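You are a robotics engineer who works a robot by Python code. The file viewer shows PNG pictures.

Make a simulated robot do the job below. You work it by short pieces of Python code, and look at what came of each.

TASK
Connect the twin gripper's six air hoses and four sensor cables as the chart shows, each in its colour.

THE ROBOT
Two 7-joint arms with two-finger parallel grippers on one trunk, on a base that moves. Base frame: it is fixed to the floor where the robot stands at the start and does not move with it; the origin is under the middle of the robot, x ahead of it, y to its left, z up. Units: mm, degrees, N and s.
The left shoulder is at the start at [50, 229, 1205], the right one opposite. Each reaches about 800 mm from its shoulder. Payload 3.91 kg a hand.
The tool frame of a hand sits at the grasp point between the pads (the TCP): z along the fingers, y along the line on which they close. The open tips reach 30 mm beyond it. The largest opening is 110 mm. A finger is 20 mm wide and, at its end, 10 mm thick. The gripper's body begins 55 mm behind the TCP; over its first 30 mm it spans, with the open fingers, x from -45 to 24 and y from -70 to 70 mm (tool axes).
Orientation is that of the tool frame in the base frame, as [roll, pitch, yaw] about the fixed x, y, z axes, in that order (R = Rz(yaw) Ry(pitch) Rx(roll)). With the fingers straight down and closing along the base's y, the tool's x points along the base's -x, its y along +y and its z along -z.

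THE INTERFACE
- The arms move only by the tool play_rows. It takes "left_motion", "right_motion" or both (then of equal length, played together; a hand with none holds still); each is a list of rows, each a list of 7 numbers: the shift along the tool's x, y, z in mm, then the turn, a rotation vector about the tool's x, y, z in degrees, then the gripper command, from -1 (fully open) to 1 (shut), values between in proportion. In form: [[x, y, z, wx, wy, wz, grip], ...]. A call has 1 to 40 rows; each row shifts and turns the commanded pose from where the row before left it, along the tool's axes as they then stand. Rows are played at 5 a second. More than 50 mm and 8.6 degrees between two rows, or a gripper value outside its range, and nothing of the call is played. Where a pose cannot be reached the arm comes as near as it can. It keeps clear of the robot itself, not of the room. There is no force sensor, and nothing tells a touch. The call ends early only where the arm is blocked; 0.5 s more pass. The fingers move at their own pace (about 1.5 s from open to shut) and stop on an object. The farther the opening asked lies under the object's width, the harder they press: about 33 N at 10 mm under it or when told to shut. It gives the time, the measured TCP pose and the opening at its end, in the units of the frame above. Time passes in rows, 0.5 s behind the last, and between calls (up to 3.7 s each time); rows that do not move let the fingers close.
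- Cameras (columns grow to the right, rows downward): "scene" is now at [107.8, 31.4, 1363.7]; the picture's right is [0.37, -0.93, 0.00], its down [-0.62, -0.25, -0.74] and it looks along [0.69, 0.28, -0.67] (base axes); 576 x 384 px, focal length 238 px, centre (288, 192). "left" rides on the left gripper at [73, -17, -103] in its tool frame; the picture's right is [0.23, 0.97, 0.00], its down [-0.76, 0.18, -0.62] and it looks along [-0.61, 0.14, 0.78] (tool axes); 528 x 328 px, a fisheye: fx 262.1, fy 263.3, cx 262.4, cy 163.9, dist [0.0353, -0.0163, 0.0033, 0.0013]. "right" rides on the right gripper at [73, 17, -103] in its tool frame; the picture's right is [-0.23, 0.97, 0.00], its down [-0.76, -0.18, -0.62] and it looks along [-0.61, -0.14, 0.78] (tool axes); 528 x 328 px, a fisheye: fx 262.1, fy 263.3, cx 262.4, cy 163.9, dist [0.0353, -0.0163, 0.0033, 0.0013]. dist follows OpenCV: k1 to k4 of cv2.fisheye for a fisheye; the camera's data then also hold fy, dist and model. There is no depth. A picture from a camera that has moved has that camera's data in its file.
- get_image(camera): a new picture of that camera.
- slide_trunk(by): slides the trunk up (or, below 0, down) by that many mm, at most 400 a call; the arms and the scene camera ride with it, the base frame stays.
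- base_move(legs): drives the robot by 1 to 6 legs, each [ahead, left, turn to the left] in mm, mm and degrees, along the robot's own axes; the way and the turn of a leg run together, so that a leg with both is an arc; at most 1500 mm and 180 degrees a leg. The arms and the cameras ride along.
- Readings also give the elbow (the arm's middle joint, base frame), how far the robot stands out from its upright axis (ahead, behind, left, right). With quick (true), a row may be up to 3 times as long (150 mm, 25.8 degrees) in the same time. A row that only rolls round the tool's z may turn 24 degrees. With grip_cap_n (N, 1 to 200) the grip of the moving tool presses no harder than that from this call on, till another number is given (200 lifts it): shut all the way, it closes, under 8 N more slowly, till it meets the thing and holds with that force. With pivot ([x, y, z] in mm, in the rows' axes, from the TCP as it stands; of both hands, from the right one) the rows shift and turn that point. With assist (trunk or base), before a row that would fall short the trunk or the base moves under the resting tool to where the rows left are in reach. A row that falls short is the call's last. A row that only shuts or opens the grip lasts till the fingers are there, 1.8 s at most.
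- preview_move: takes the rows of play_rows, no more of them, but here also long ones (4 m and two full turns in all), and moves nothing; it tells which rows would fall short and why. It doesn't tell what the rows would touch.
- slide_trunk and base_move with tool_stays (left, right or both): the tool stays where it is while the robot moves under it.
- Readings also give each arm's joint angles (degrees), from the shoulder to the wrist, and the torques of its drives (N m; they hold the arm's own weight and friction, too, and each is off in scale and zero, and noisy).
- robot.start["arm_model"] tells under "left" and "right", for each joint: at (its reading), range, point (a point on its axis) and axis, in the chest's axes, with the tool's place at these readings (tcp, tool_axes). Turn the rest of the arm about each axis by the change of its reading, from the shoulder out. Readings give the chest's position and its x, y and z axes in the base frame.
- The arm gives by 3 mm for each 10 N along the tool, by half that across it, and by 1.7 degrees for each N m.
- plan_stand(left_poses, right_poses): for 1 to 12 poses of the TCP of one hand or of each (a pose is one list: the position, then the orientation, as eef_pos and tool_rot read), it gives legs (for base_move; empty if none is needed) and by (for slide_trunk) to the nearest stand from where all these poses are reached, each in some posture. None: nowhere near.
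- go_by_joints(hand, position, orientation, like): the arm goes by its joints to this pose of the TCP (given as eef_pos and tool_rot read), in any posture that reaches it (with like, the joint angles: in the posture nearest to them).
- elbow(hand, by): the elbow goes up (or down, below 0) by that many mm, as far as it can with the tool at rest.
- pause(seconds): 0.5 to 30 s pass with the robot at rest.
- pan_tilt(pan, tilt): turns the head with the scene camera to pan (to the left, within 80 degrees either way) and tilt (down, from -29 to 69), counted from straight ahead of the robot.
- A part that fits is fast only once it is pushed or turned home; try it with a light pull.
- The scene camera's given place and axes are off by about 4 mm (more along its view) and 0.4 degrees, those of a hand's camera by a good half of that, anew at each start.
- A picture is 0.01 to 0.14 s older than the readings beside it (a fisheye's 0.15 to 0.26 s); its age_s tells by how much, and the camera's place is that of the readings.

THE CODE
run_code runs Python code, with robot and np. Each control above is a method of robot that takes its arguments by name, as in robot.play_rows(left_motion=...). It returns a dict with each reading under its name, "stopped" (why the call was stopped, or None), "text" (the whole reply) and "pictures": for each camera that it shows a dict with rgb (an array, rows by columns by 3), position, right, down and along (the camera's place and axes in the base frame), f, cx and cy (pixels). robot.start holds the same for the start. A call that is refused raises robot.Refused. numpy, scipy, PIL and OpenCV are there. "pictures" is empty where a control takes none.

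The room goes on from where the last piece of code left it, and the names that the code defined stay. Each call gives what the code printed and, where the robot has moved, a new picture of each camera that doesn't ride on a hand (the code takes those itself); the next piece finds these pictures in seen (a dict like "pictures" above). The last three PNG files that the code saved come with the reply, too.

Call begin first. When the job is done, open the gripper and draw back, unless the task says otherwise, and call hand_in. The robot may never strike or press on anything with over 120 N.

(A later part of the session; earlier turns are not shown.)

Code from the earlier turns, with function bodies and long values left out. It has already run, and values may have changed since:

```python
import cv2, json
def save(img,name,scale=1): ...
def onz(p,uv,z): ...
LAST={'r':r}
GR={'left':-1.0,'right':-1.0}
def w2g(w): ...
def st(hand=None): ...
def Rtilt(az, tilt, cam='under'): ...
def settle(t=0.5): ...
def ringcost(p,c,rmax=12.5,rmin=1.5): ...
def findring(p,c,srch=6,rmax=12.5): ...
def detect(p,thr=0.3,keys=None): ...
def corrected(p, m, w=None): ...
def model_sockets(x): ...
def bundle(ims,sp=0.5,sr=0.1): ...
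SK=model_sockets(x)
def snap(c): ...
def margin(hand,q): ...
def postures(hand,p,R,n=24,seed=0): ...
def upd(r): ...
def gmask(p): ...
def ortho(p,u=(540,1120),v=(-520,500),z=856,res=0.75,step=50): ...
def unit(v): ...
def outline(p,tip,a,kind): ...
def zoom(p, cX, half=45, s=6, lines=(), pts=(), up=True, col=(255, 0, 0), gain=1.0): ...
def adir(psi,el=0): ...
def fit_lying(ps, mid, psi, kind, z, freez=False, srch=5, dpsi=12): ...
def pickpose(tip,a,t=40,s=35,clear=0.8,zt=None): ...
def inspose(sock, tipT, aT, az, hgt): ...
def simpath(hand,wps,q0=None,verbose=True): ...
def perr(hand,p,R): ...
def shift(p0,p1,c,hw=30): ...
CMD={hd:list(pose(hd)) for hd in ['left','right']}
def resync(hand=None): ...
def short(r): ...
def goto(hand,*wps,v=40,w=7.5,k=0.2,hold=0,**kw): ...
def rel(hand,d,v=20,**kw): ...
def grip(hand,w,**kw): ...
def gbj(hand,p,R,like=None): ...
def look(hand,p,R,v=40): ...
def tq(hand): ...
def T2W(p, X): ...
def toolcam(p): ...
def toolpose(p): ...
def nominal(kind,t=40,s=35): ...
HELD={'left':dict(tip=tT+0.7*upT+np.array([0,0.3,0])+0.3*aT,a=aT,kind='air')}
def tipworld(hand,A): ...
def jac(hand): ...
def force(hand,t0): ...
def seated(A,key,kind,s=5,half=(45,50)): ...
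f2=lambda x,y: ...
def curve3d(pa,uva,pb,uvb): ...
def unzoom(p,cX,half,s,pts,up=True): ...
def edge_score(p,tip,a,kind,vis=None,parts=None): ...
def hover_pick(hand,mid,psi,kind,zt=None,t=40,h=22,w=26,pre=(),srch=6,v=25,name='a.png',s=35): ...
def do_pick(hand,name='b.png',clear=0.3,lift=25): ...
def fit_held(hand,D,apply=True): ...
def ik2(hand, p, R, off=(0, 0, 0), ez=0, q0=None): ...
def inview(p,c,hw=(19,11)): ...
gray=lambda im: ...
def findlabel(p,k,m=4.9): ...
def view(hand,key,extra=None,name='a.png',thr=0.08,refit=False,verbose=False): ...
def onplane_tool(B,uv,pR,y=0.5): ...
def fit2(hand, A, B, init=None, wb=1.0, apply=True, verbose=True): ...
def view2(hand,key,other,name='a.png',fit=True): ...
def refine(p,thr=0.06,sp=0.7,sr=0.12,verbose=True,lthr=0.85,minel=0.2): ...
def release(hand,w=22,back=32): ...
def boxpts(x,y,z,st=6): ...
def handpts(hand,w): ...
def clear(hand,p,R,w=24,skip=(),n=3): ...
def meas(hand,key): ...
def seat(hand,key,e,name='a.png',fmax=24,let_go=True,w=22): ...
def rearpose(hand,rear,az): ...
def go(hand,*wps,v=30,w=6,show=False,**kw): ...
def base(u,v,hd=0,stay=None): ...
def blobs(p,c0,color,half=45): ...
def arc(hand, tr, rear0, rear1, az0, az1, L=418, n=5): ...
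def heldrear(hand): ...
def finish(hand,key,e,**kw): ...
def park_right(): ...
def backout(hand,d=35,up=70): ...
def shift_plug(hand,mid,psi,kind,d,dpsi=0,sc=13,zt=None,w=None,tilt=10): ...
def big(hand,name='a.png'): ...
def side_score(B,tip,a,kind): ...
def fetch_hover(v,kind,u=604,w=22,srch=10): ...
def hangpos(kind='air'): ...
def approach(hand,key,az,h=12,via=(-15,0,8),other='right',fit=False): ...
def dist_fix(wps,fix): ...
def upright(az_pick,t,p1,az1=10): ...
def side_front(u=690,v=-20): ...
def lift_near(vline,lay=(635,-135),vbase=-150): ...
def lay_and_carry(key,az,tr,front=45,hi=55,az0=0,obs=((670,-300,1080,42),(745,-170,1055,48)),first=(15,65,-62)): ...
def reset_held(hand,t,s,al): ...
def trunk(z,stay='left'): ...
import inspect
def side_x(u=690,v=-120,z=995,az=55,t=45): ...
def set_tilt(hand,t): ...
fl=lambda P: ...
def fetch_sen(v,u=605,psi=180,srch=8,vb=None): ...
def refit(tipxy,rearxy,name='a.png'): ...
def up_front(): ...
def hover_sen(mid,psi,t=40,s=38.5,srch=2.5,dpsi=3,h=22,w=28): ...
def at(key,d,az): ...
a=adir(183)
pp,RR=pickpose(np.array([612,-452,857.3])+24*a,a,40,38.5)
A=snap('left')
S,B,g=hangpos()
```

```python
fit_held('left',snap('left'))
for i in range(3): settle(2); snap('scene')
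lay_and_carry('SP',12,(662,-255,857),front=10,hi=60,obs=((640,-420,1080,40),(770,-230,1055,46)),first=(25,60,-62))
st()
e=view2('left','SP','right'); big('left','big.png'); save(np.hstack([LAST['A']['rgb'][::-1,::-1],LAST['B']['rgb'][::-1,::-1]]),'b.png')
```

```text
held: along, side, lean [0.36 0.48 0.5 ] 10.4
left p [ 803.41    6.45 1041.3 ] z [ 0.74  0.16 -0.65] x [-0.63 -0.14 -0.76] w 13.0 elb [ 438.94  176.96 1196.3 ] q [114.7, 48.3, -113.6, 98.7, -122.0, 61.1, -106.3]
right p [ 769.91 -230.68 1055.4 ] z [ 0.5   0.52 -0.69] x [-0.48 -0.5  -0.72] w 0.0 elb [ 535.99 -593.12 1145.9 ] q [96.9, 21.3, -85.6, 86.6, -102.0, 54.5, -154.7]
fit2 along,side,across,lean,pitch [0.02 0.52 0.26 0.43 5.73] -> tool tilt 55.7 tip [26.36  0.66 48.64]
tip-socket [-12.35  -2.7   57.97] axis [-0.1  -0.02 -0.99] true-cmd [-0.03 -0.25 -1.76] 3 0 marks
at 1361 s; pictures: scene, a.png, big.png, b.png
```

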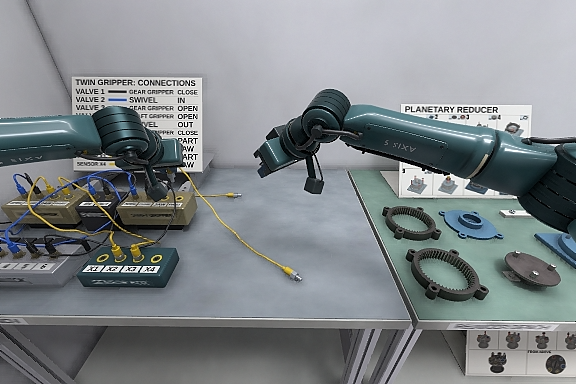

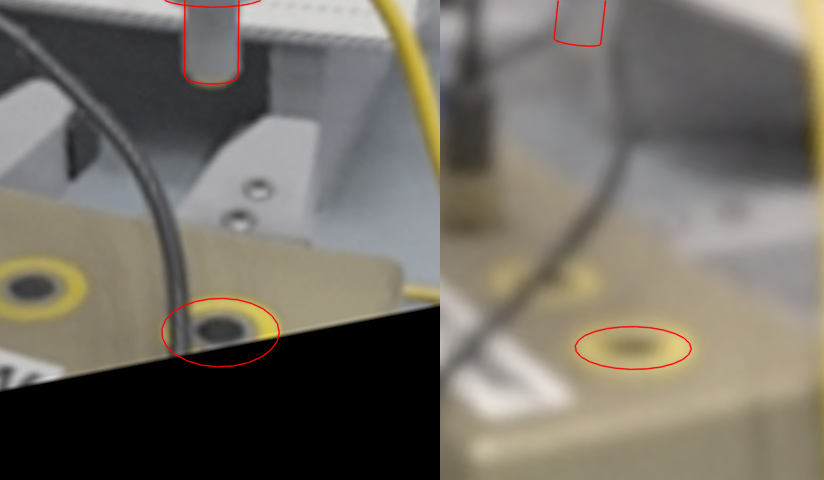

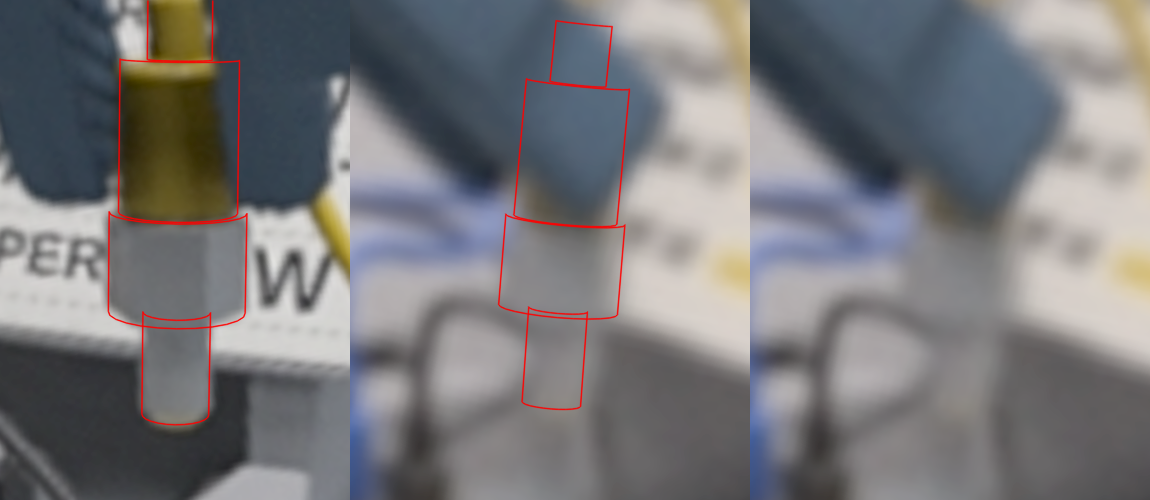

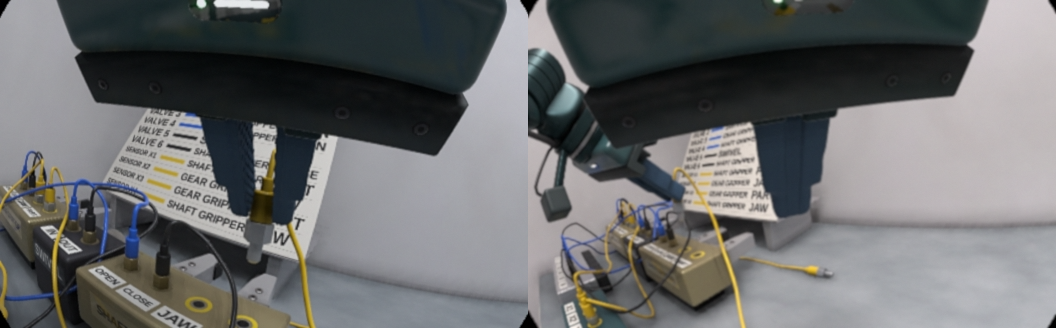

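```python
A,B=LAST['A'],LAST['B']; c=SK['SP']+[0,0,20]; d=np.linalg.norm(B['position']-tipworld('left',A)[0]); s_=8 if d>250 else 6; print(d)
ua=unzoom(A,c,(55,60),4,[(5,20),(60,75),(120,135),(160,210),(178,290),(182,350)])
ub=unzoom(B,c,(192//s_,240//s_),s_,[(x-440,y) for x,y in [(560,20),(610,55),(628,100),(625,160),(600,215),(550,275),(490,335),(445,375)]])
print(curve3d(A,ua,B,ub)-np.r_[SK['SP'],0])
```

```text
365.36956006471394
[[  7.74  44.12  52.81   2.41]
 [ 15.67  37.3   39.72   0.04]
 [ 10.42  22.75  31.97   0.03]
 [  0.3   11.08  23.84   0.05]
 [-12.57   3.06  16.91   0.15]
 [-22.09  -1.08  12.2    0.09]]
at 1361 s; pictures: none, as the robot has not moved
```

```python
set_tilt('left',53)
go('right',(np.array([785,-170,1030.]),Rtilt(46,42)))
go('left',at('SP',(6,-13,50),10),at('SP',(6,-13,6),10),v=8,w=4)
e=approach('left','SP',10,h=6,via=(3,-6,0),fit=False); big('left','big.png'); print(fit2('left',LAST['A'],LAST['B'],apply=False))
```

```text
[(11.5, 'finger', 'shaft'), (39.0, 'finger', 'jaws'), (46.5, 'finger', 'plugSC')]
tip-socket [ 14.91 -15.36 -24.96] axis [ 0.04 -0.   -1.  ] true-cmd [-2.14 -5.22 21.28] 0 0 marks
fit2 along,side,across,lean,pitch [-2.17  1.36  2.05  1.25  2.  ] -> tool tilt 55.0 tip [26.22  1.75 45.19]
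(array([26.22,  1.75, 45.19]), array([0.82, 0.02, 0.57]))
at 1367 s; pictures: scene, a.png, big.png
```

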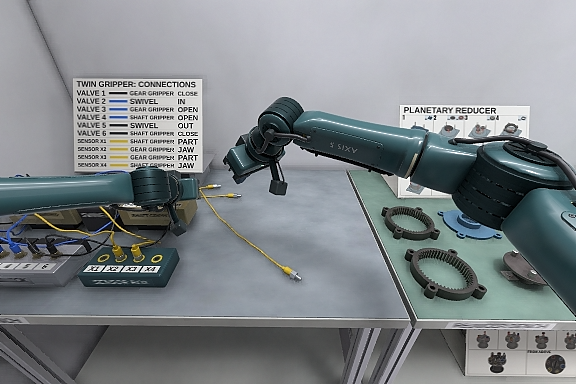

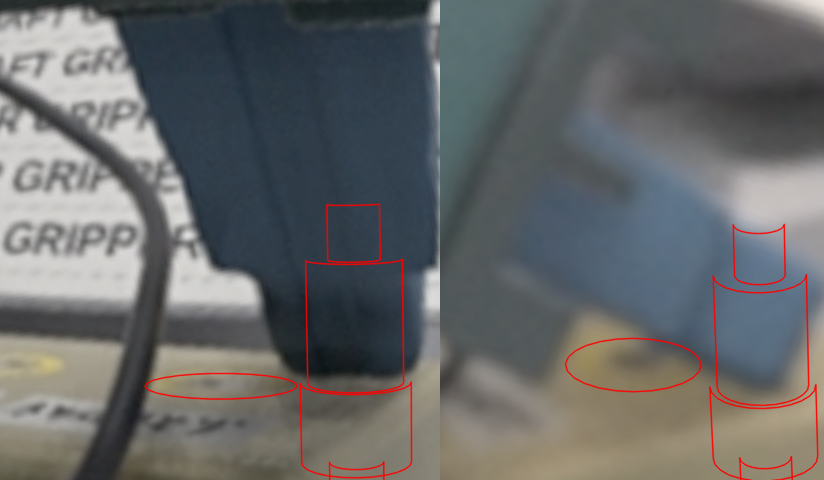

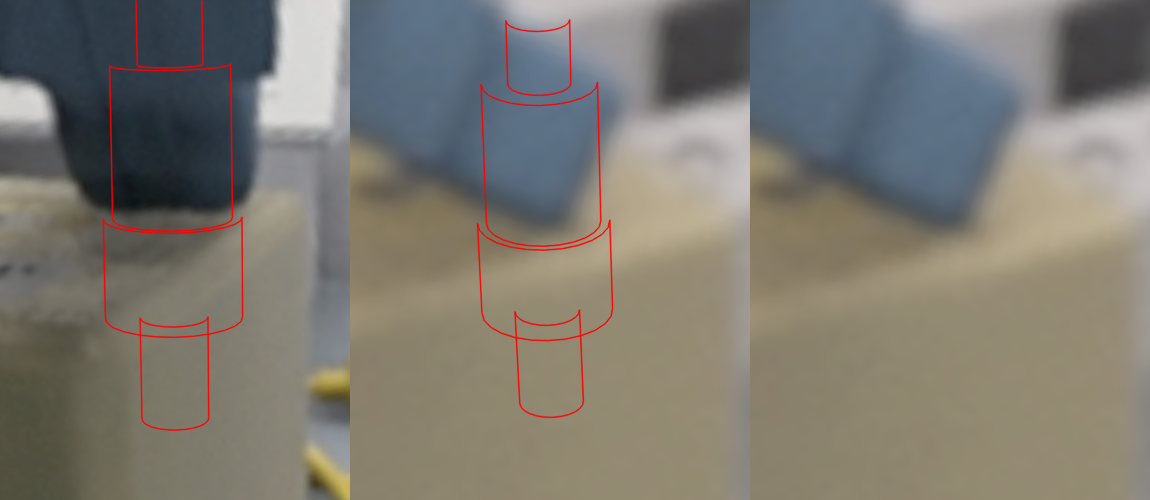

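```python
t1=tq('left'); st('left')
rel('left',[0,0,24],v=10); rel('left',[-5,0,80],v=15); settle()
st('left'); print('force change since the press (includes posture change)',force('left',t1))
def approach(hand,key,az,h=12,via=(-15,0,8),other='right',fit=False):
    H=HELD[hand]; ph,Rh=inspose(SK[key],H['tip'],H['a'],az,h); print(clear(hand,ph-[0,0,h+12],Rh,20,n=3))
    d=toolpose(LAST['A'])[0]-CMD[hand][0] if 'w' in LAST['A'] else np.zeros(3)
    if np.linalg.norm(d)>3.5: print('stale offset ignored',d); d=np.zeros(3)
    go(hand,(ph-d+np.array(via),Rh),(ph-d,Rh),v=8,w=4,k=0); settle()
    return view2(hand,key,other,fit=fit)
A=refine(snap('left'),verbose=False); B=refine(snap('right'),verbose=False); print(len(A.get('marks',[])),len(B.get('marks',[])), A.get('w'))
save(cv2.resize(A['rgb'][::-1,::-1],None,fx=2,fy=2,interpolation=cv2.INTER_CUBIC),'a.png');save(cv2.resize(B['rgb'][::-1,::-1],None,fx=2,fy=2,interpolation=cv2.INTER_CUBIC),'b.png')
```

```text
left p [826.62  -5.5  955.3 ] z [ 0.81  0.13 -0.57] x [-0.56 -0.11 -0.82] w 0.0 elb [ 465.5   166.38 1145.4 ] q [101.5, 45.7, -114.8, 95.5, -141.9, 52.4, -93.9]
left p [ 822.28   -2.28 1036.4 ] z [ 0.79  0.13 -0.6 ] x [-0.59 -0.11 -0.8 ] w 0.0 elb [ 447.52  170.86 1186.  ] q [113.1, 46.4, -113.7, 96.0, -125.6, 57.2, -105.8]
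force change since the press (includes posture change) [ 10.64   2.68 -29.21]
3 0 [ 0.17 -0.25 -0.03  0.03  0.01 -0.05]
at 1370 s; pictures: scene, a.png, b.png
```

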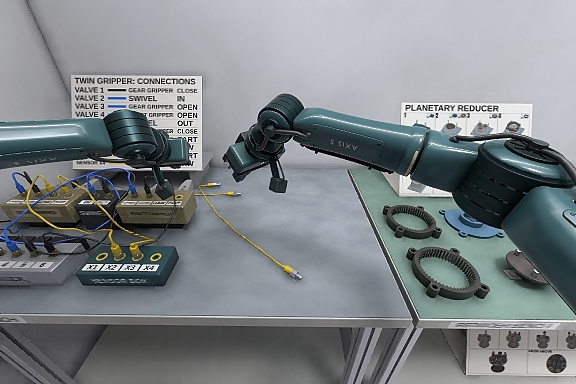

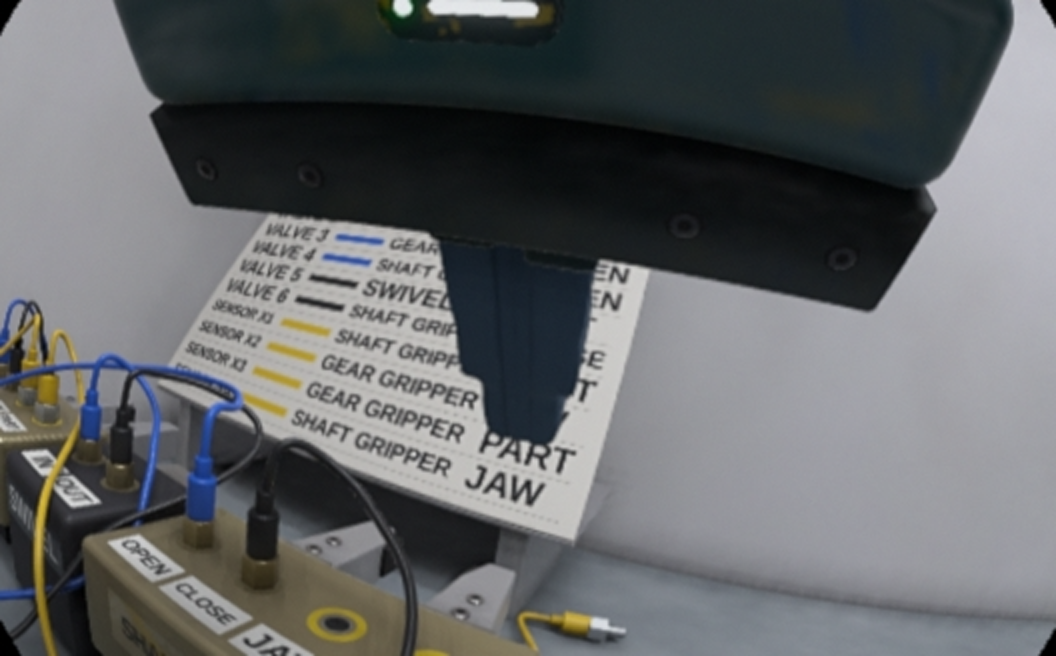

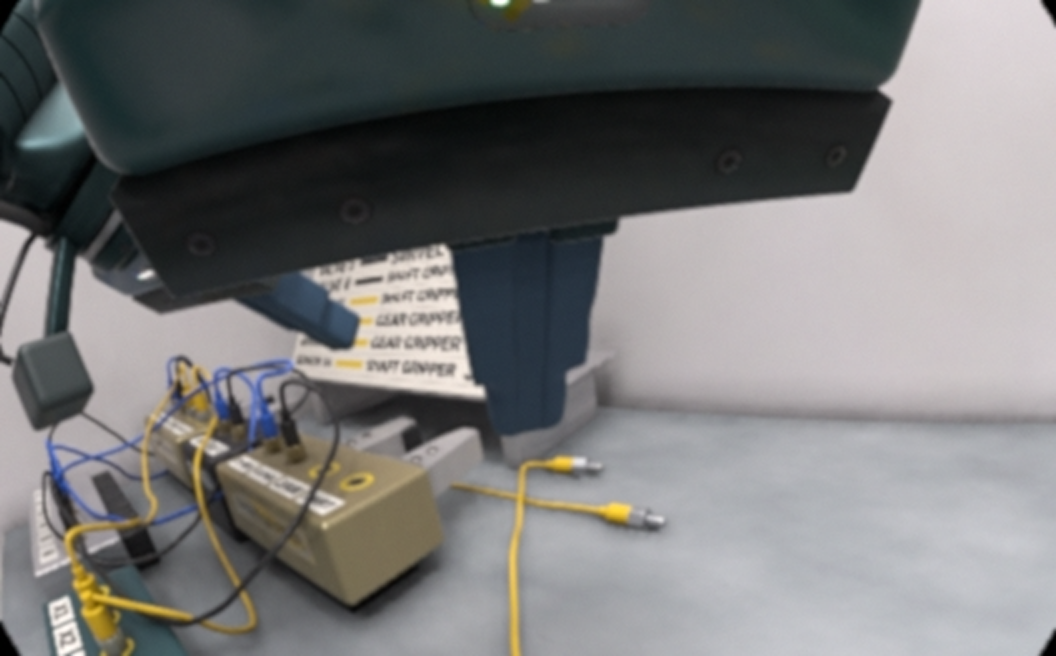

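```python
go('right',(np.array([680,-330,1080.]),Rtilt(42,40)),(np.array([540,-580,1090.]),Rtilt(10,15)))
S=snap('scene'); P=[onz(S,q,857) for q in ((302,280),(284,267))]; print(P)
a=unit(P[0]-P[1]); psi=np.degrees(np.arctan2(a[1],a[0])); mid=(P[0]+P[1])/2; print(psi,mid)
GR['left']=w2g(40)
go('left',(np.array([760,-40,1090.]),Rtilt(20,35)),(np.array([690,-170,1040.]),Rtilt(40,-8)),(np.array([mid[0]+8,mid[1]+18,945.]),Rtilt(psi+180,-36)),show=True)
settle(); A=snap('left')
save(ortho(A,(570,750),(-370,-190),857,0.3,20),'a.png')
```

```text
[array([ 637.94, -299.8 ,  857.  ]), array([ 672.12, -260.96,  857.  ])]
-131.34666774551576 [ 655.03 -280.38  857.  ]
[ 760.  -40. 1090.] q [ 121.   40. -108.   95. -100.   80. -107.] err 0.0 elb [ 453.  143. 1230.] wr [ 657.  -77. 1246.]
[ 690. -170. 1040.] q [110.  25. -99.  78. -64.  93. -88.] err 0.0 elb [ 510.   70. 1205.] wr [ 710. -153. 1228.]
[ 663. -262.  945.] q [ 92.  20. -95.  72. -51.  81. -84.] err 0.0 elb [ 535.   44. 1117.] wr [ 737. -179. 1099.]
at 1379 s; pictures: scene, a.png
```

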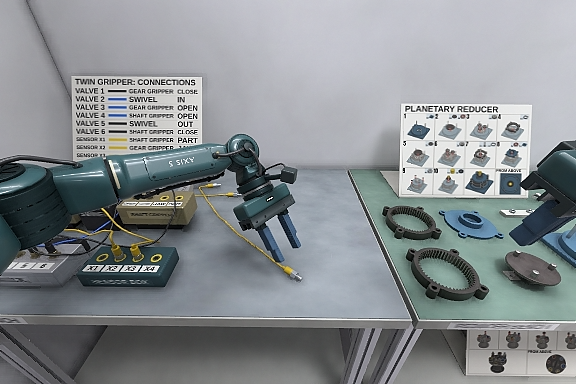

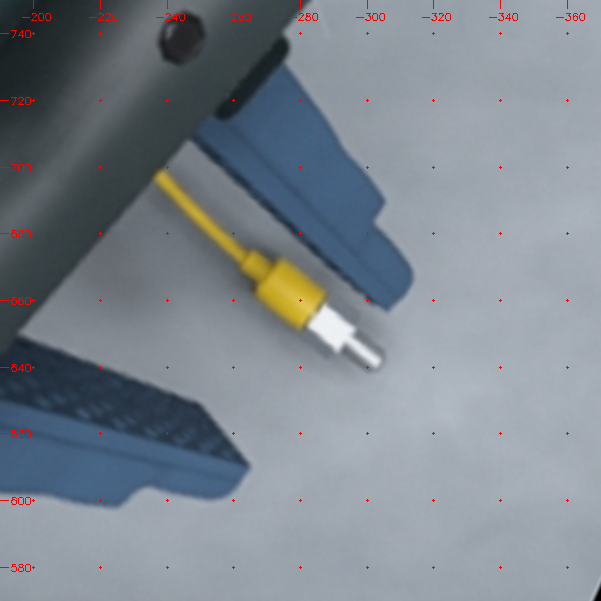

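```python
hover_sen((655.7,-284.3),-128.5,t=40,s=39,dpsi=1.5)
```

```text
[(40.7, 'body', 'table'), (84.4, 'wrist', 'table')]
plug [ 656.53 -283.46 -128.39] score 17.5 refined False true-cmd [ 0.49 -0.37 -0.1 ]
at 1381 s; pictures: scene, a.png
```

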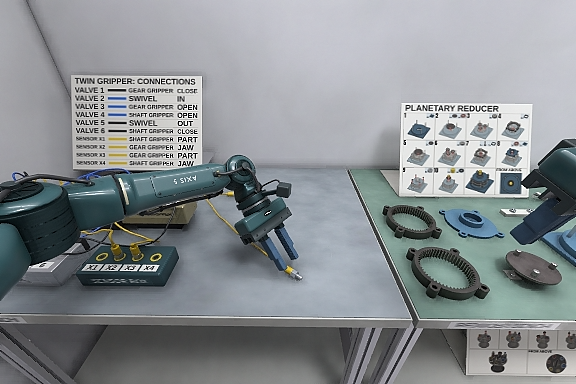

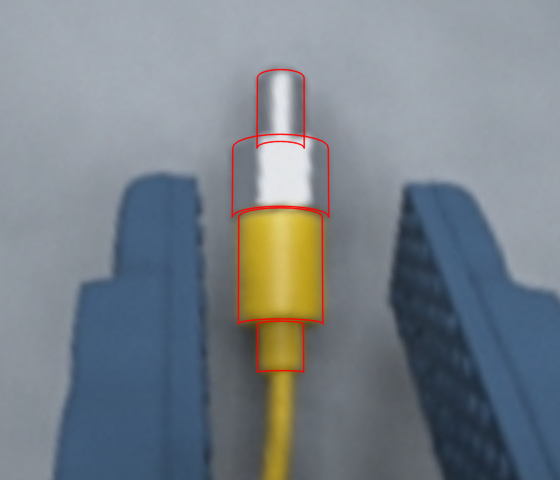

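```python
do_pick('left',clear=-1.0,name='a.png')
assert 11.5<LAST['r']['left_width']<14
S=snap('scene'); print('far plug',[onz(S,q,857) for q in ((221,185),(203,185))])
go('left',*upright(52,40,(740,-230,1160),az1=5),v=20,w=5)
go('right',(np.array([500,-650,1090.]),Rtilt(0,10)))
trunk(1200); base(262,-275,stay='left'); upd(robot.pan_tilt(pan=0,tilt=32))
go('left',(np.array([850,-170,1240.]),Rtilt(0,50)),(np.array([955,-110,1290.]),Rtilt(0,50)),v=14,show=True); settle()
S=snap('scene'); save(cv2.resize(S['rgb'][60:300,100:340],None,fx=3,fy=3,interpolation=cv2.INTER_CUBIC),'b.png')
```

```text
F down [0.23 0.33 0.33]
width 13.1 13.1
held: along, side, lean [-0.4   0.63  0.39] 10.9
far plug [array([1028.87,  -32.25,  857.  ]), array([1028.39,   30.93,  857.  ])]
base [ 266.23 -274.94] 0.5999999999999979 [507.0, 295.0, 374.0, 600.0]
[ 850. -170. 1240.] q [ 126.   27. -108.   94. -105.   67. -108.] err 0.0 elb [ 544.   84. 1361.] wr [ 704. -170. 1362.]
[ 955. -110. 1290.] q [ 120.   22. -104.   61.  -97.   63. -137.] err 0.0 elb [ 568.   56. 1343.] wr [ 809. -110. 1412.]
at 1405 s; pictures: scene, a.png, b.png
```

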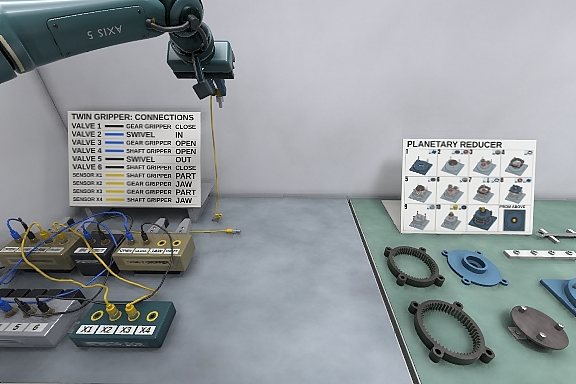

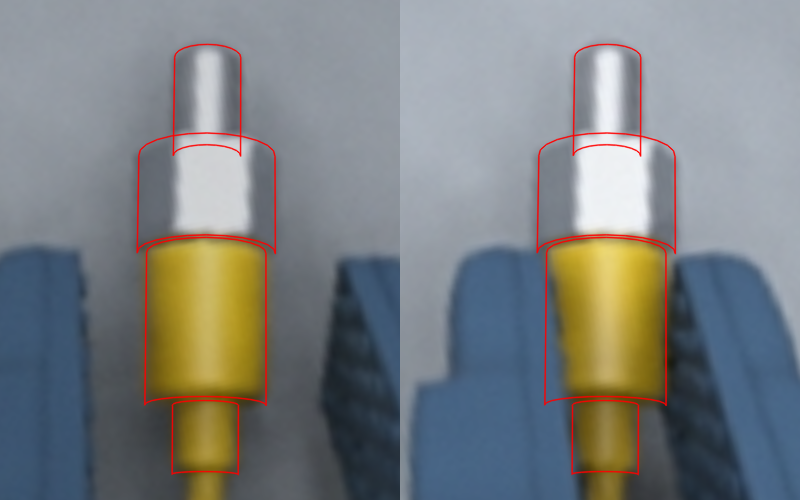

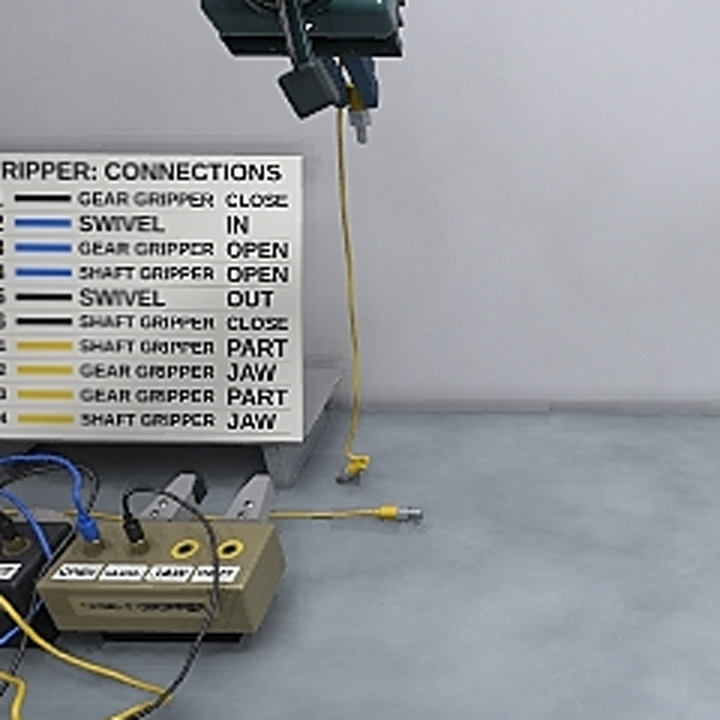

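```python
go('left',(np.array([950,-125,1410.]),Rtilt(0,50)),v=6); settle(2)
go('left',(np.array([760,-290,1410.]),Rtilt(0,50)),v=9,show=True); settle(2); S0=snap('scene')
go('left',(np.array([760,-290,1390.]),Rtilt(0,5)),v=6,w=3,show=True); settle(2); A0=snap('left')
go('left',(np.array([740,-295,1390.]),Rtilt(0,50)),v=6,w=3); settle(2); A=snap('left'); fit_held('left',A,apply=False)
save(np.hstack([A0['rgb'][::-1,::-1],A['rgb'][::-1,::-1]]),'a.png')
```

```text
[ 760. -290. 1410.] q [ 141.    7.  -95.   73.  -87.   85. -114.] err 0.0 elb [ 506.  -25. 1441.] wr [ 614. -290. 1532.]
[ 760. -290. 1390.] q [ 138.  -20. -146.   13.  -14.  114. -150.] err 11.4 elb [ 518. -158. 1402.] wr [ 730. -283. 1573.]
PREVIEW: left hand would fall short: row 1 (row 1: joint 6 at its end (1 is at the shoulder); short by 3.0 mm and 7.0 degrees; the last pose is in reach with the trunk moved by 50.0 mm; with assist the robot looks for a place from which the rows are in reach)
[ 760. -290. 1390.] q [ 138.  -20. -146.   13.  -14.  114. -150.] err 11.4 elb [ 518. -158. 1402.] wr [ 730. -283. 1573.]
Traceback (most recent call last):
  File "code187", line 3, in <module>
    go('left',(np.array([760,-290,1390.]),Rtilt(0,5)),v=6,w=3,show=True); settle(2); A0=snap('left')
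    ~~^^^^^^^^^^^^^^^^^^^^^^^^^^^^^^^^^^^^^^^^^^^^^^^^^^^^^^^^^^^^^^^^^^
  File "code87", line 7, in go
    print('PREVIEW:',t); simpath(hand,wps); raise RuntimeError('not in reach')
                                            ^^^^^^^^^^^^^^^^^^^^^^^^^^^^^^^^^^
RuntimeError: not in reach
at 1421 s; pictures: scene
```

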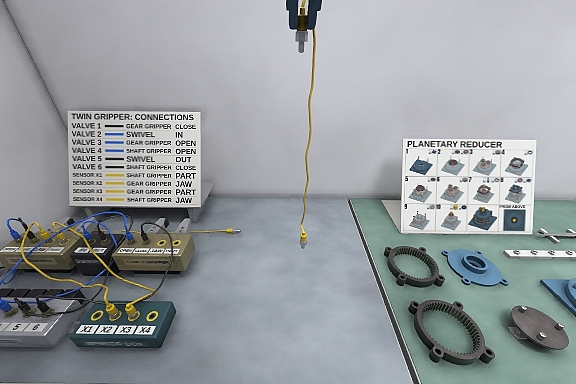

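```python
go('left',(np.array([720,-300,1400.]),Rtilt(0,50)),v=8)
base(190,-275,stay='left')
go('left',(np.array([600,-300,1385.]),Rtilt(0,50)),v=5.4)
for i in range(4): settle(2); snap('scene')
A=snap('left'); fit_held('left',A,apply=False)
S,B,g=hangpos(); print(g); save(cv2.resize(A['rgb'][::-1,::-1],None,fx=2,fy=2,interpolation=cv2.INTER_CUBIC),'a.png')
```

```text
base [ 185.45 -273.94] 0.5 [562.0, 295.0, 295.0, 600.0]
held: along, side, lean [0.25 0.51 0.29] 10.7
[ 661.66 -294.83  900.72]
at 1444 s; pictures: scene, b.png, a.png
```

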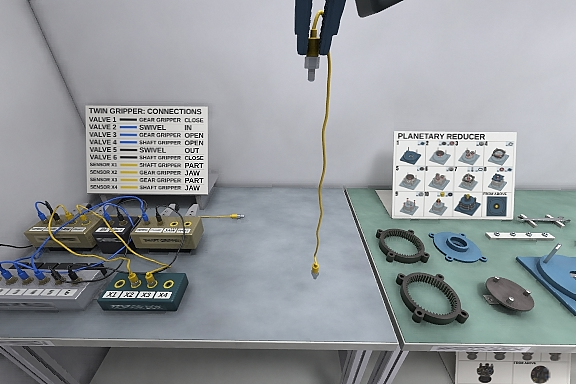

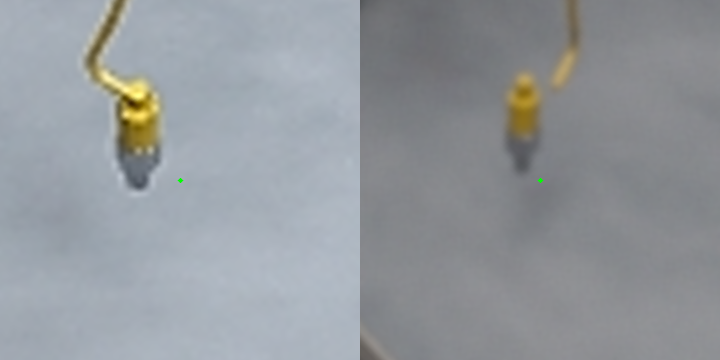

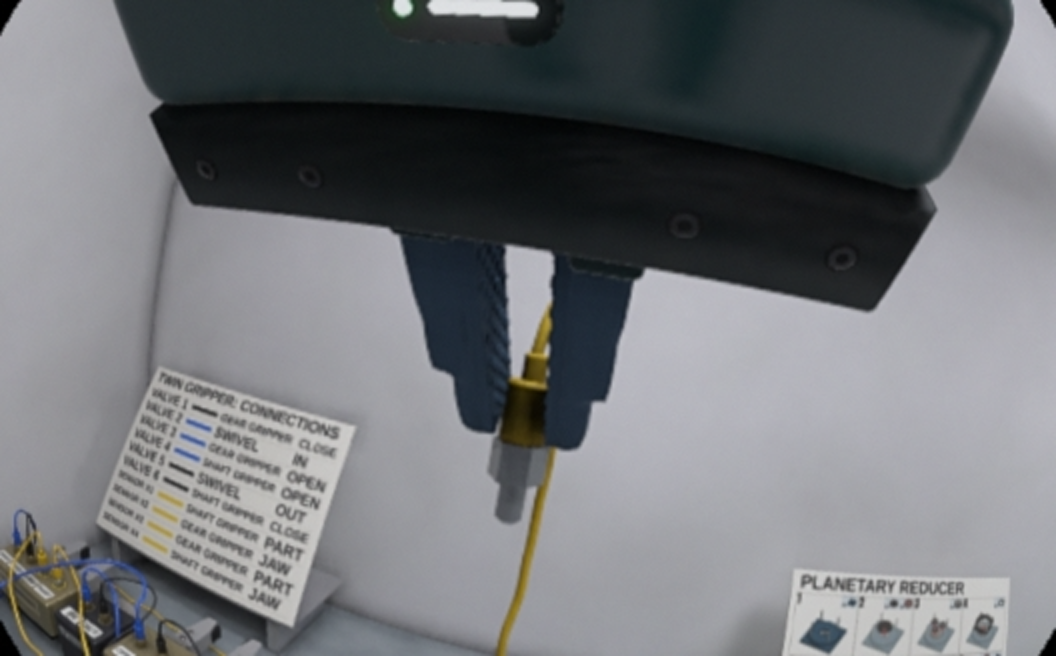

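```python
go('left',(np.array([590,-310,1362.]),Rtilt(0,50)),v=2); settle(2)
lay_and_carry('SP',10,(668,-250,857),front=0,hi=55,obs=((640,-420,1080,40),(785,-190,1040,46)),first=(25,60,-62))
go('left',at('SP',(6,-13,45),10),v=8); settle()
e=view2('left','SP','right',fit=False); big('left','big.png'); print(fit2('left',LAST['A'],LAST['B'],apply=False))
```

```text
tip-socket [  5.35 -14.62  43.52] axis [-0.01 -0.   -1.  ] true-cmd [-0.08 -1.28 -1.35] 3 0 marks
fit2 along,side,across,lean,pitch [ 2.28  0.75 -4.96  0.32  8.35] -> tool tilt 58.3 tip [24.68  0.85 52.97]
(array([24.68,  0.85, 52.97]), array([0.85, 0.01, 0.52]))
at 1475 s; pictures: scene, a.png, big.png
```

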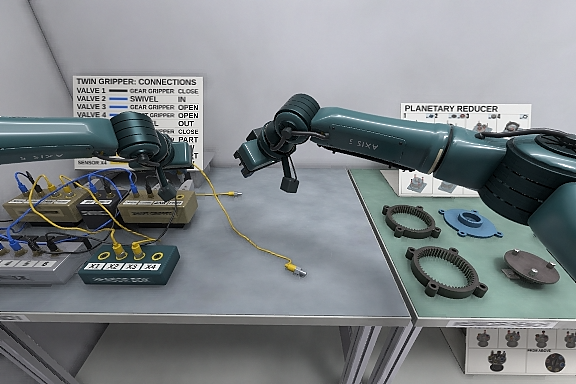

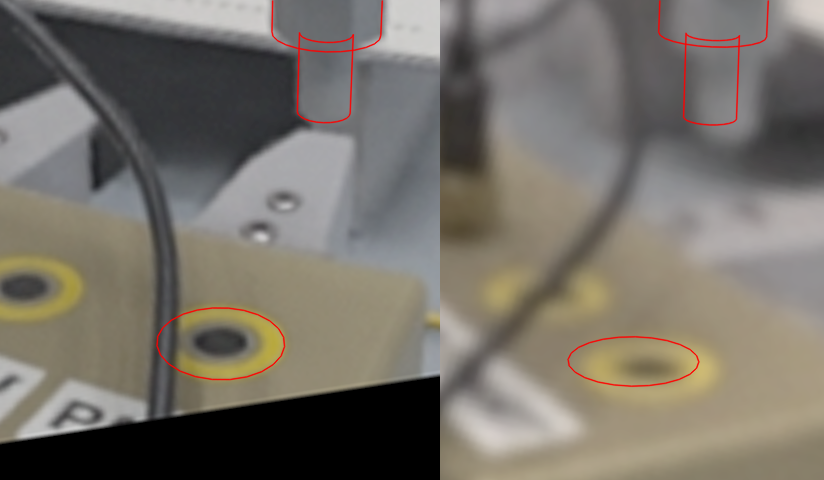

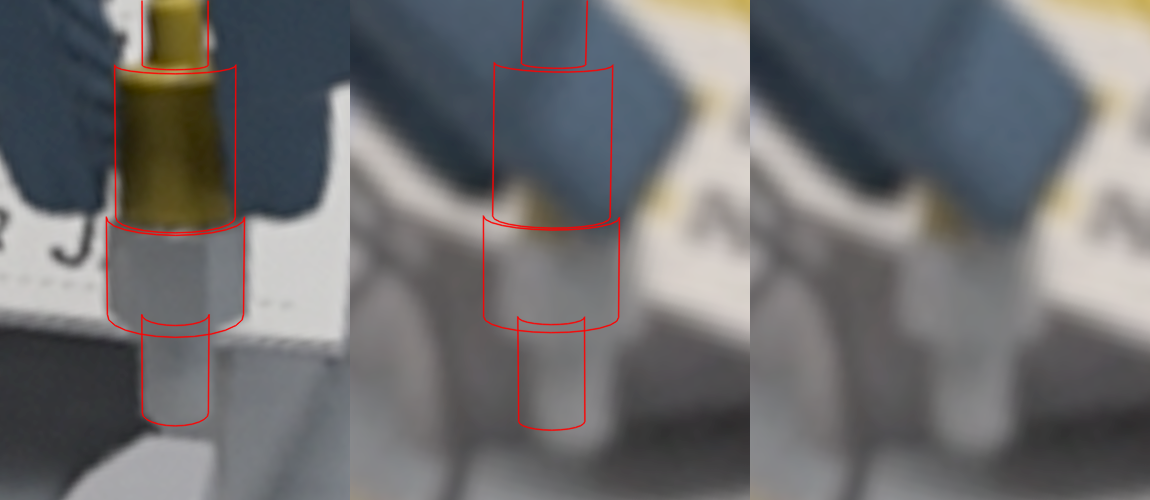

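```python
set_tilt('left',52)
go('left',at('SP',(6,-13,8),10),at('SP',(0,0,7.5),10),v=6,w=4); settle()
e=view2('left','SP','right',fit=False); big('left','big.png')
```

```text
tip-socket [-1.01  0.14  5.86] axis [-0.   -0.01 -1.  ] true-cmd [-0.3   0.33 -1.36] 4 0 marks
at 1477 s; pictures: scene, a.png, big.png
```

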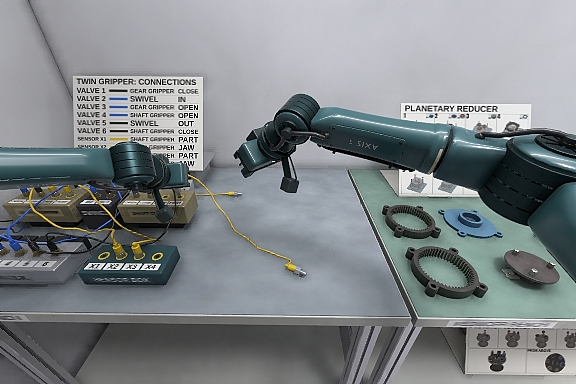

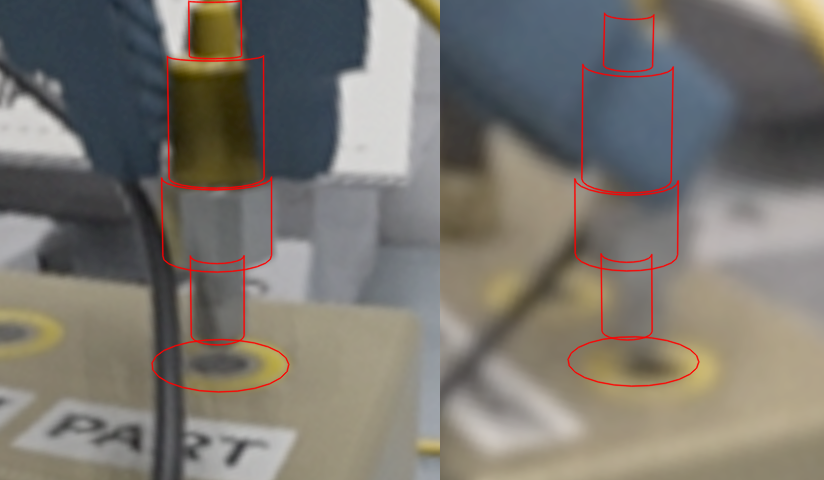

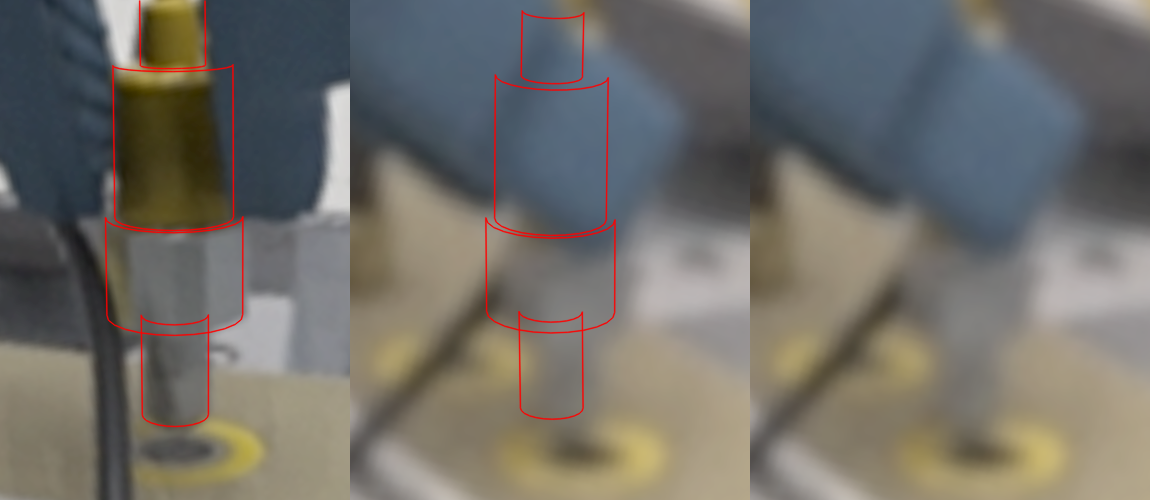

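```python
ok=seat('left','SP',e+[-0.3,0,0],w=20); print(ok)
```

```text
above [-0.17 -1.24  3.99] 3
above [1.04 1.1  3.92] 4
entered [ 0.76  0.5  -2.86] F [0.96 2.24 3.62] 3
DID NOT ENTER
False
at 1483 s; pictures: scene, a.png
```

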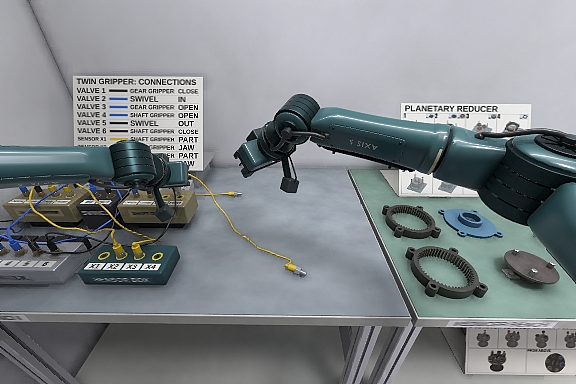

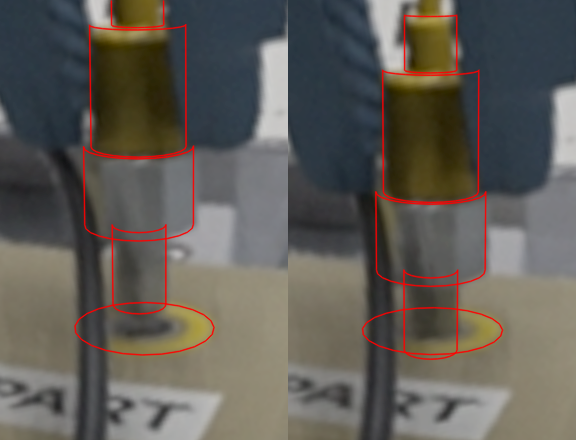

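```python
settle(); e=view2('left','SP','right',fit=False,name='b.png')
src=inspect.getsource(seat).replace('if e[2]>-3.0:','if e[2]>-2.2:').replace('rel(hand,[-e[0],-e[1],1.0],v=4)','rel(hand,[-0.6*e[0],-0.6*e[1],0.5],v=4)'); exec(src)
assert np.linalg.norm(e[:2])<3 and 5<e[2]<16
ok=seat('left','SP',e*[.7,.7,1],w=20); print(ok)
```

```text
tip-socket [ 0.5  -0.2   8.35] axis [-0. -0. -1.] true-cmd [ 0.5  -0.57 -1.09] 4 0 marks
above [ 0.4  -0.28  4.44] 4
entered [-1.04 -0.06 -4.89] F [0.34 0.29 3.5 ] 2
push [-0.62 -0.05 -6.93] give 7.7 F [-0.22  1.05 10.38] 0
push [ -0.03   0.13 -11.39] give 8.2 F [ 0.28  1.08 10.54] 0
push [  1.97  -0.13 -11.58] give 11.8 F [-0.21  1.77 15.87] 0
held: along, side, lean [-0.15  0.55  0.45] 7.3
pull [ -0.51  -1.   -12.26] give -3.0 F [ 3.11 -0.9  -3.13] 0
SEATED SP 3
True
at 1495 s; pictures: scene, b.png, a.png
```

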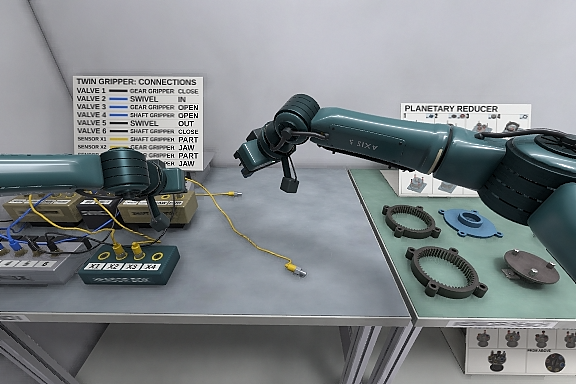

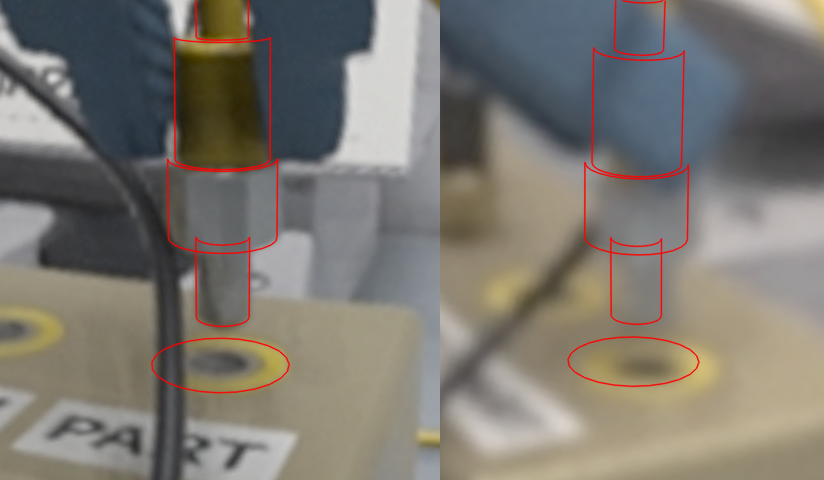

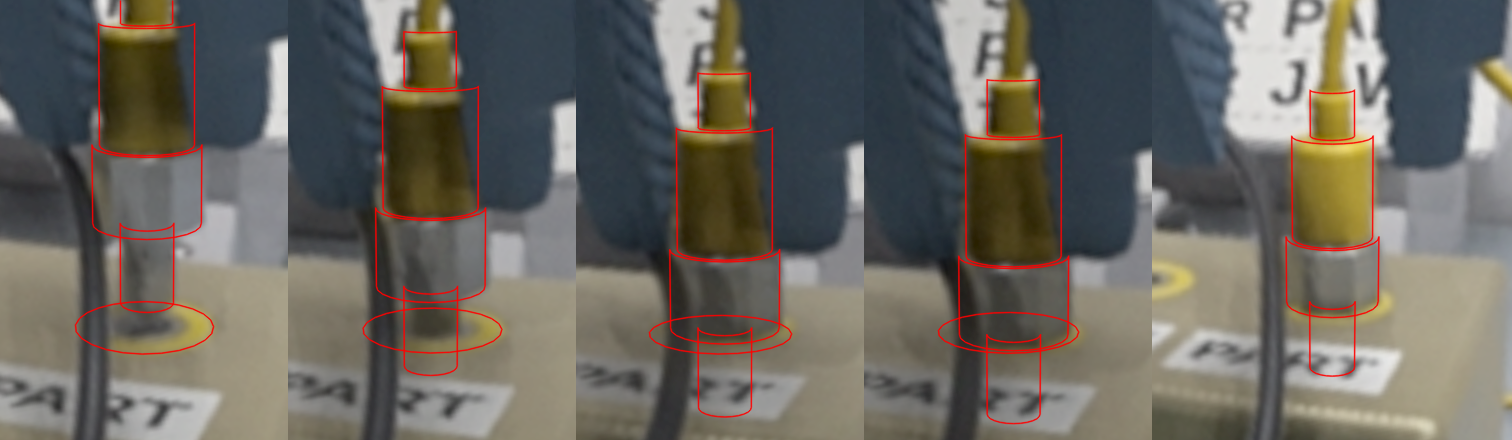

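```python
go('right',(np.array([680,-350,1080.]),Rtilt(42,40)),(np.array([540,-580,1090.]),Rtilt(10,15)))
backout('left',25,70)
S=snap('scene'); P=[onz(S,q,857) for q in ((307,275),(287,264))]; print(P)
a=unit(P[0]-P[1]); psi=np.degrees(np.arctan2(a[1],a[0])); mid=(P[0]+P[1])/2; print(psi,mid)
GR['left']=w2g(44)
go('left',(np.array([740,-60,1090.]),Rtilt(20,35)),(np.array([690,-180,1040.]),Rtilt(40,-8)),(np.array([mid[0]+8,mid[1]+18,945.]),Rtilt(psi+180,-36)),show=True)
settle(); A=snap('left')
save(ortho(A,(580,760),(-380,-200),857,0.3,20),'a.png')
```

```text
[array([ 646.06, -310.93,  857.  ]), array([ 675.86, -267.4 ,  857.  ])]
-124.39203157234617 [ 660.96 -289.17  857.  ]
[ 740.  -60. 1090.] q [ 126.   38. -113.   98.  -96.   78. -102.] err 0.0 elb [ 445.  133. 1252.] wr [ 638.  -97. 1246.]
[ 690. -180. 1040.] q [ 113.   22. -103.   76.  -61.   91.  -89.] err 0.0 elb [ 507.   58. 1216.] wr [ 710. -163. 1228.]
[ 669. -271.  945.] q [ 95.  19. -99.  72. -48.  75. -79.] err 0.0 elb [ 532.   43. 1128.] wr [ 732. -179. 1099.]
at 1505 s; pictures: scene, a.png
```

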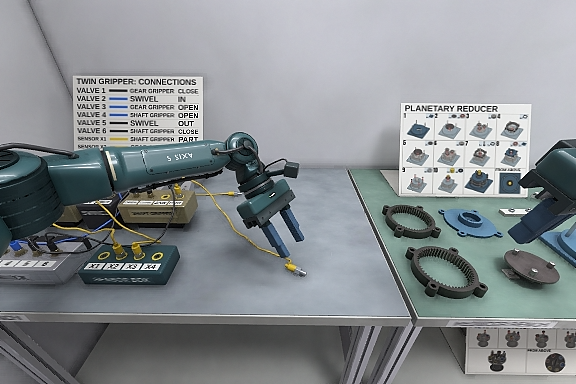

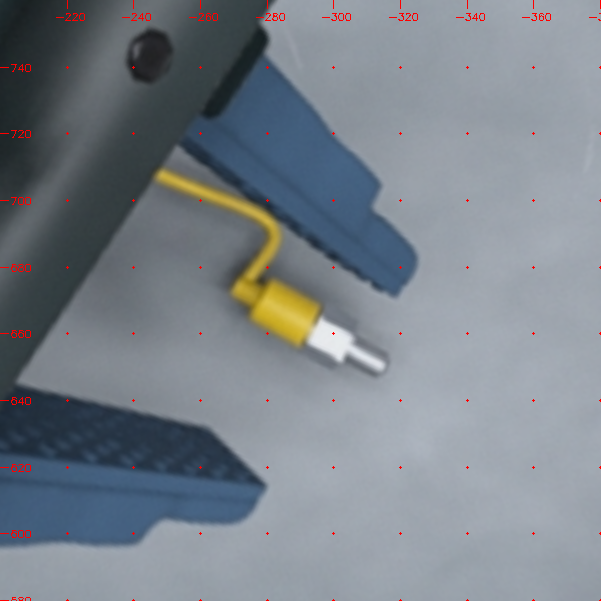

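```python
hover_sen((662,-294.6),-119.5,t=39,s=38,dpsi=1.5)
```

```text
[(42.3, 'body', 'table'), (86.5, 'wrist', 'table')]
plug [ 661.4  -291.89 -119.05] score 17.0 refined False true-cmd [-0.24 -0.28  0.05]
at 1506 s; pictures: scene, a.png
```

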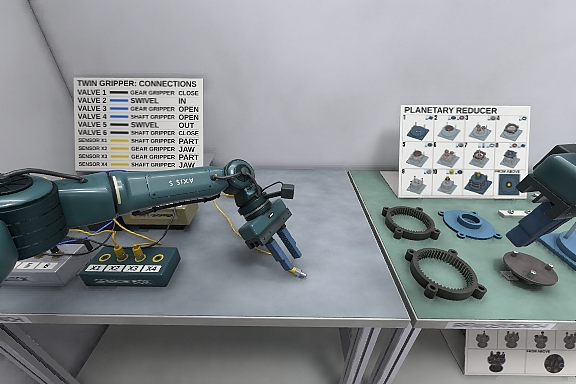

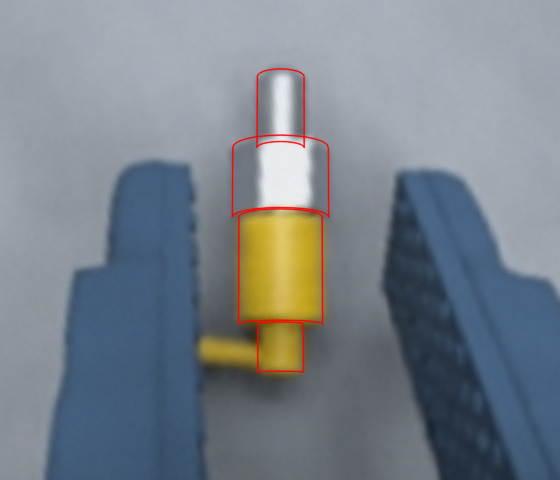

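```python
LAST['pk']['s']=37.2
do_pick('left',clear=-0.7,name='a.png')
wps=upright(61,39,(660,-200,1200),az1=15)+[rearpose('left',(650,0,1300),10),rearpose('left',(640,150,1240),8),rearpose('left',(700,150,1100),6),rearpose('left',SK['X1']+[-20,0,49.5+75],6)]
simpath('left',wps); print(dist_fix(wps,SK['SP']+[0,0,38]))
```

```text
F down [0.19 0.38 0.26]
width 12.6 12.6
held: along, side, lean [-1.09  0.38 -0.53] 10.2
[ 674. -265.  975.] q [ 96.  22. -98.  74. -45.  74. -76.] err 0.0 elb [ 525.   58. 1141.] wr [ 732. -160. 1122.]
[ 670. -249. 1031.] q [ 110.   17. -102.   74.  -54.   85.  -76.] err 0.0 elb [ 519.   28. 1211.] wr [ 705. -208. 1213.]
[ 667. -232. 1087.] q [ 122.   14. -105.   80.  -65.   91.  -80.] err 0.0 elb [ 496.   13. 1269.] wr [ 651. -245. 1276.]
[ 663. -216. 1144.] q [ 132.   15. -106.   91.  -78.   90.  -83.] err 0.0 elb [ 462.   19. 1313.] wr [ 582. -257. 1311.]
[ 660. -200. 1200.] q [ 141.   20. -106.  105.  -95.   86.  -85.] err 0.0 elb [ 425.   47. 1340.] wr [ 517. -238. 1320.]
[ 628.   -5. 1298.] q [ 151.   53. -103.  107.  -90.   90. -121.] err 0.0 elb [ 333.  194. 1286.] wr [ 483.  -31. 1418.]
[ 618.  146. 1238.] q [ 149.   79. -105.  110.  -96.   86. -144.] err 0.0 elb [ 274.  258. 1175.] wr [ 472.  125. 1358.]
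[ 678.  147. 1098.] q [ 135.   84. -117.  115. -110.   64. -139.] err 0.0 elb [ 272.  263. 1141.] wr [ 531.  131. 1218.]
[ 624.  115. 1013.] q [ 129.   95. -123.  132. -127.   61. -128.] err 0.0 elb [ 231.  267. 1099.] wr [ 478.   98. 1133.]
[321, 303, 300, 316, 348, 380, 362, 234, 221]
at 1510 s; pictures: scene, a.png
```

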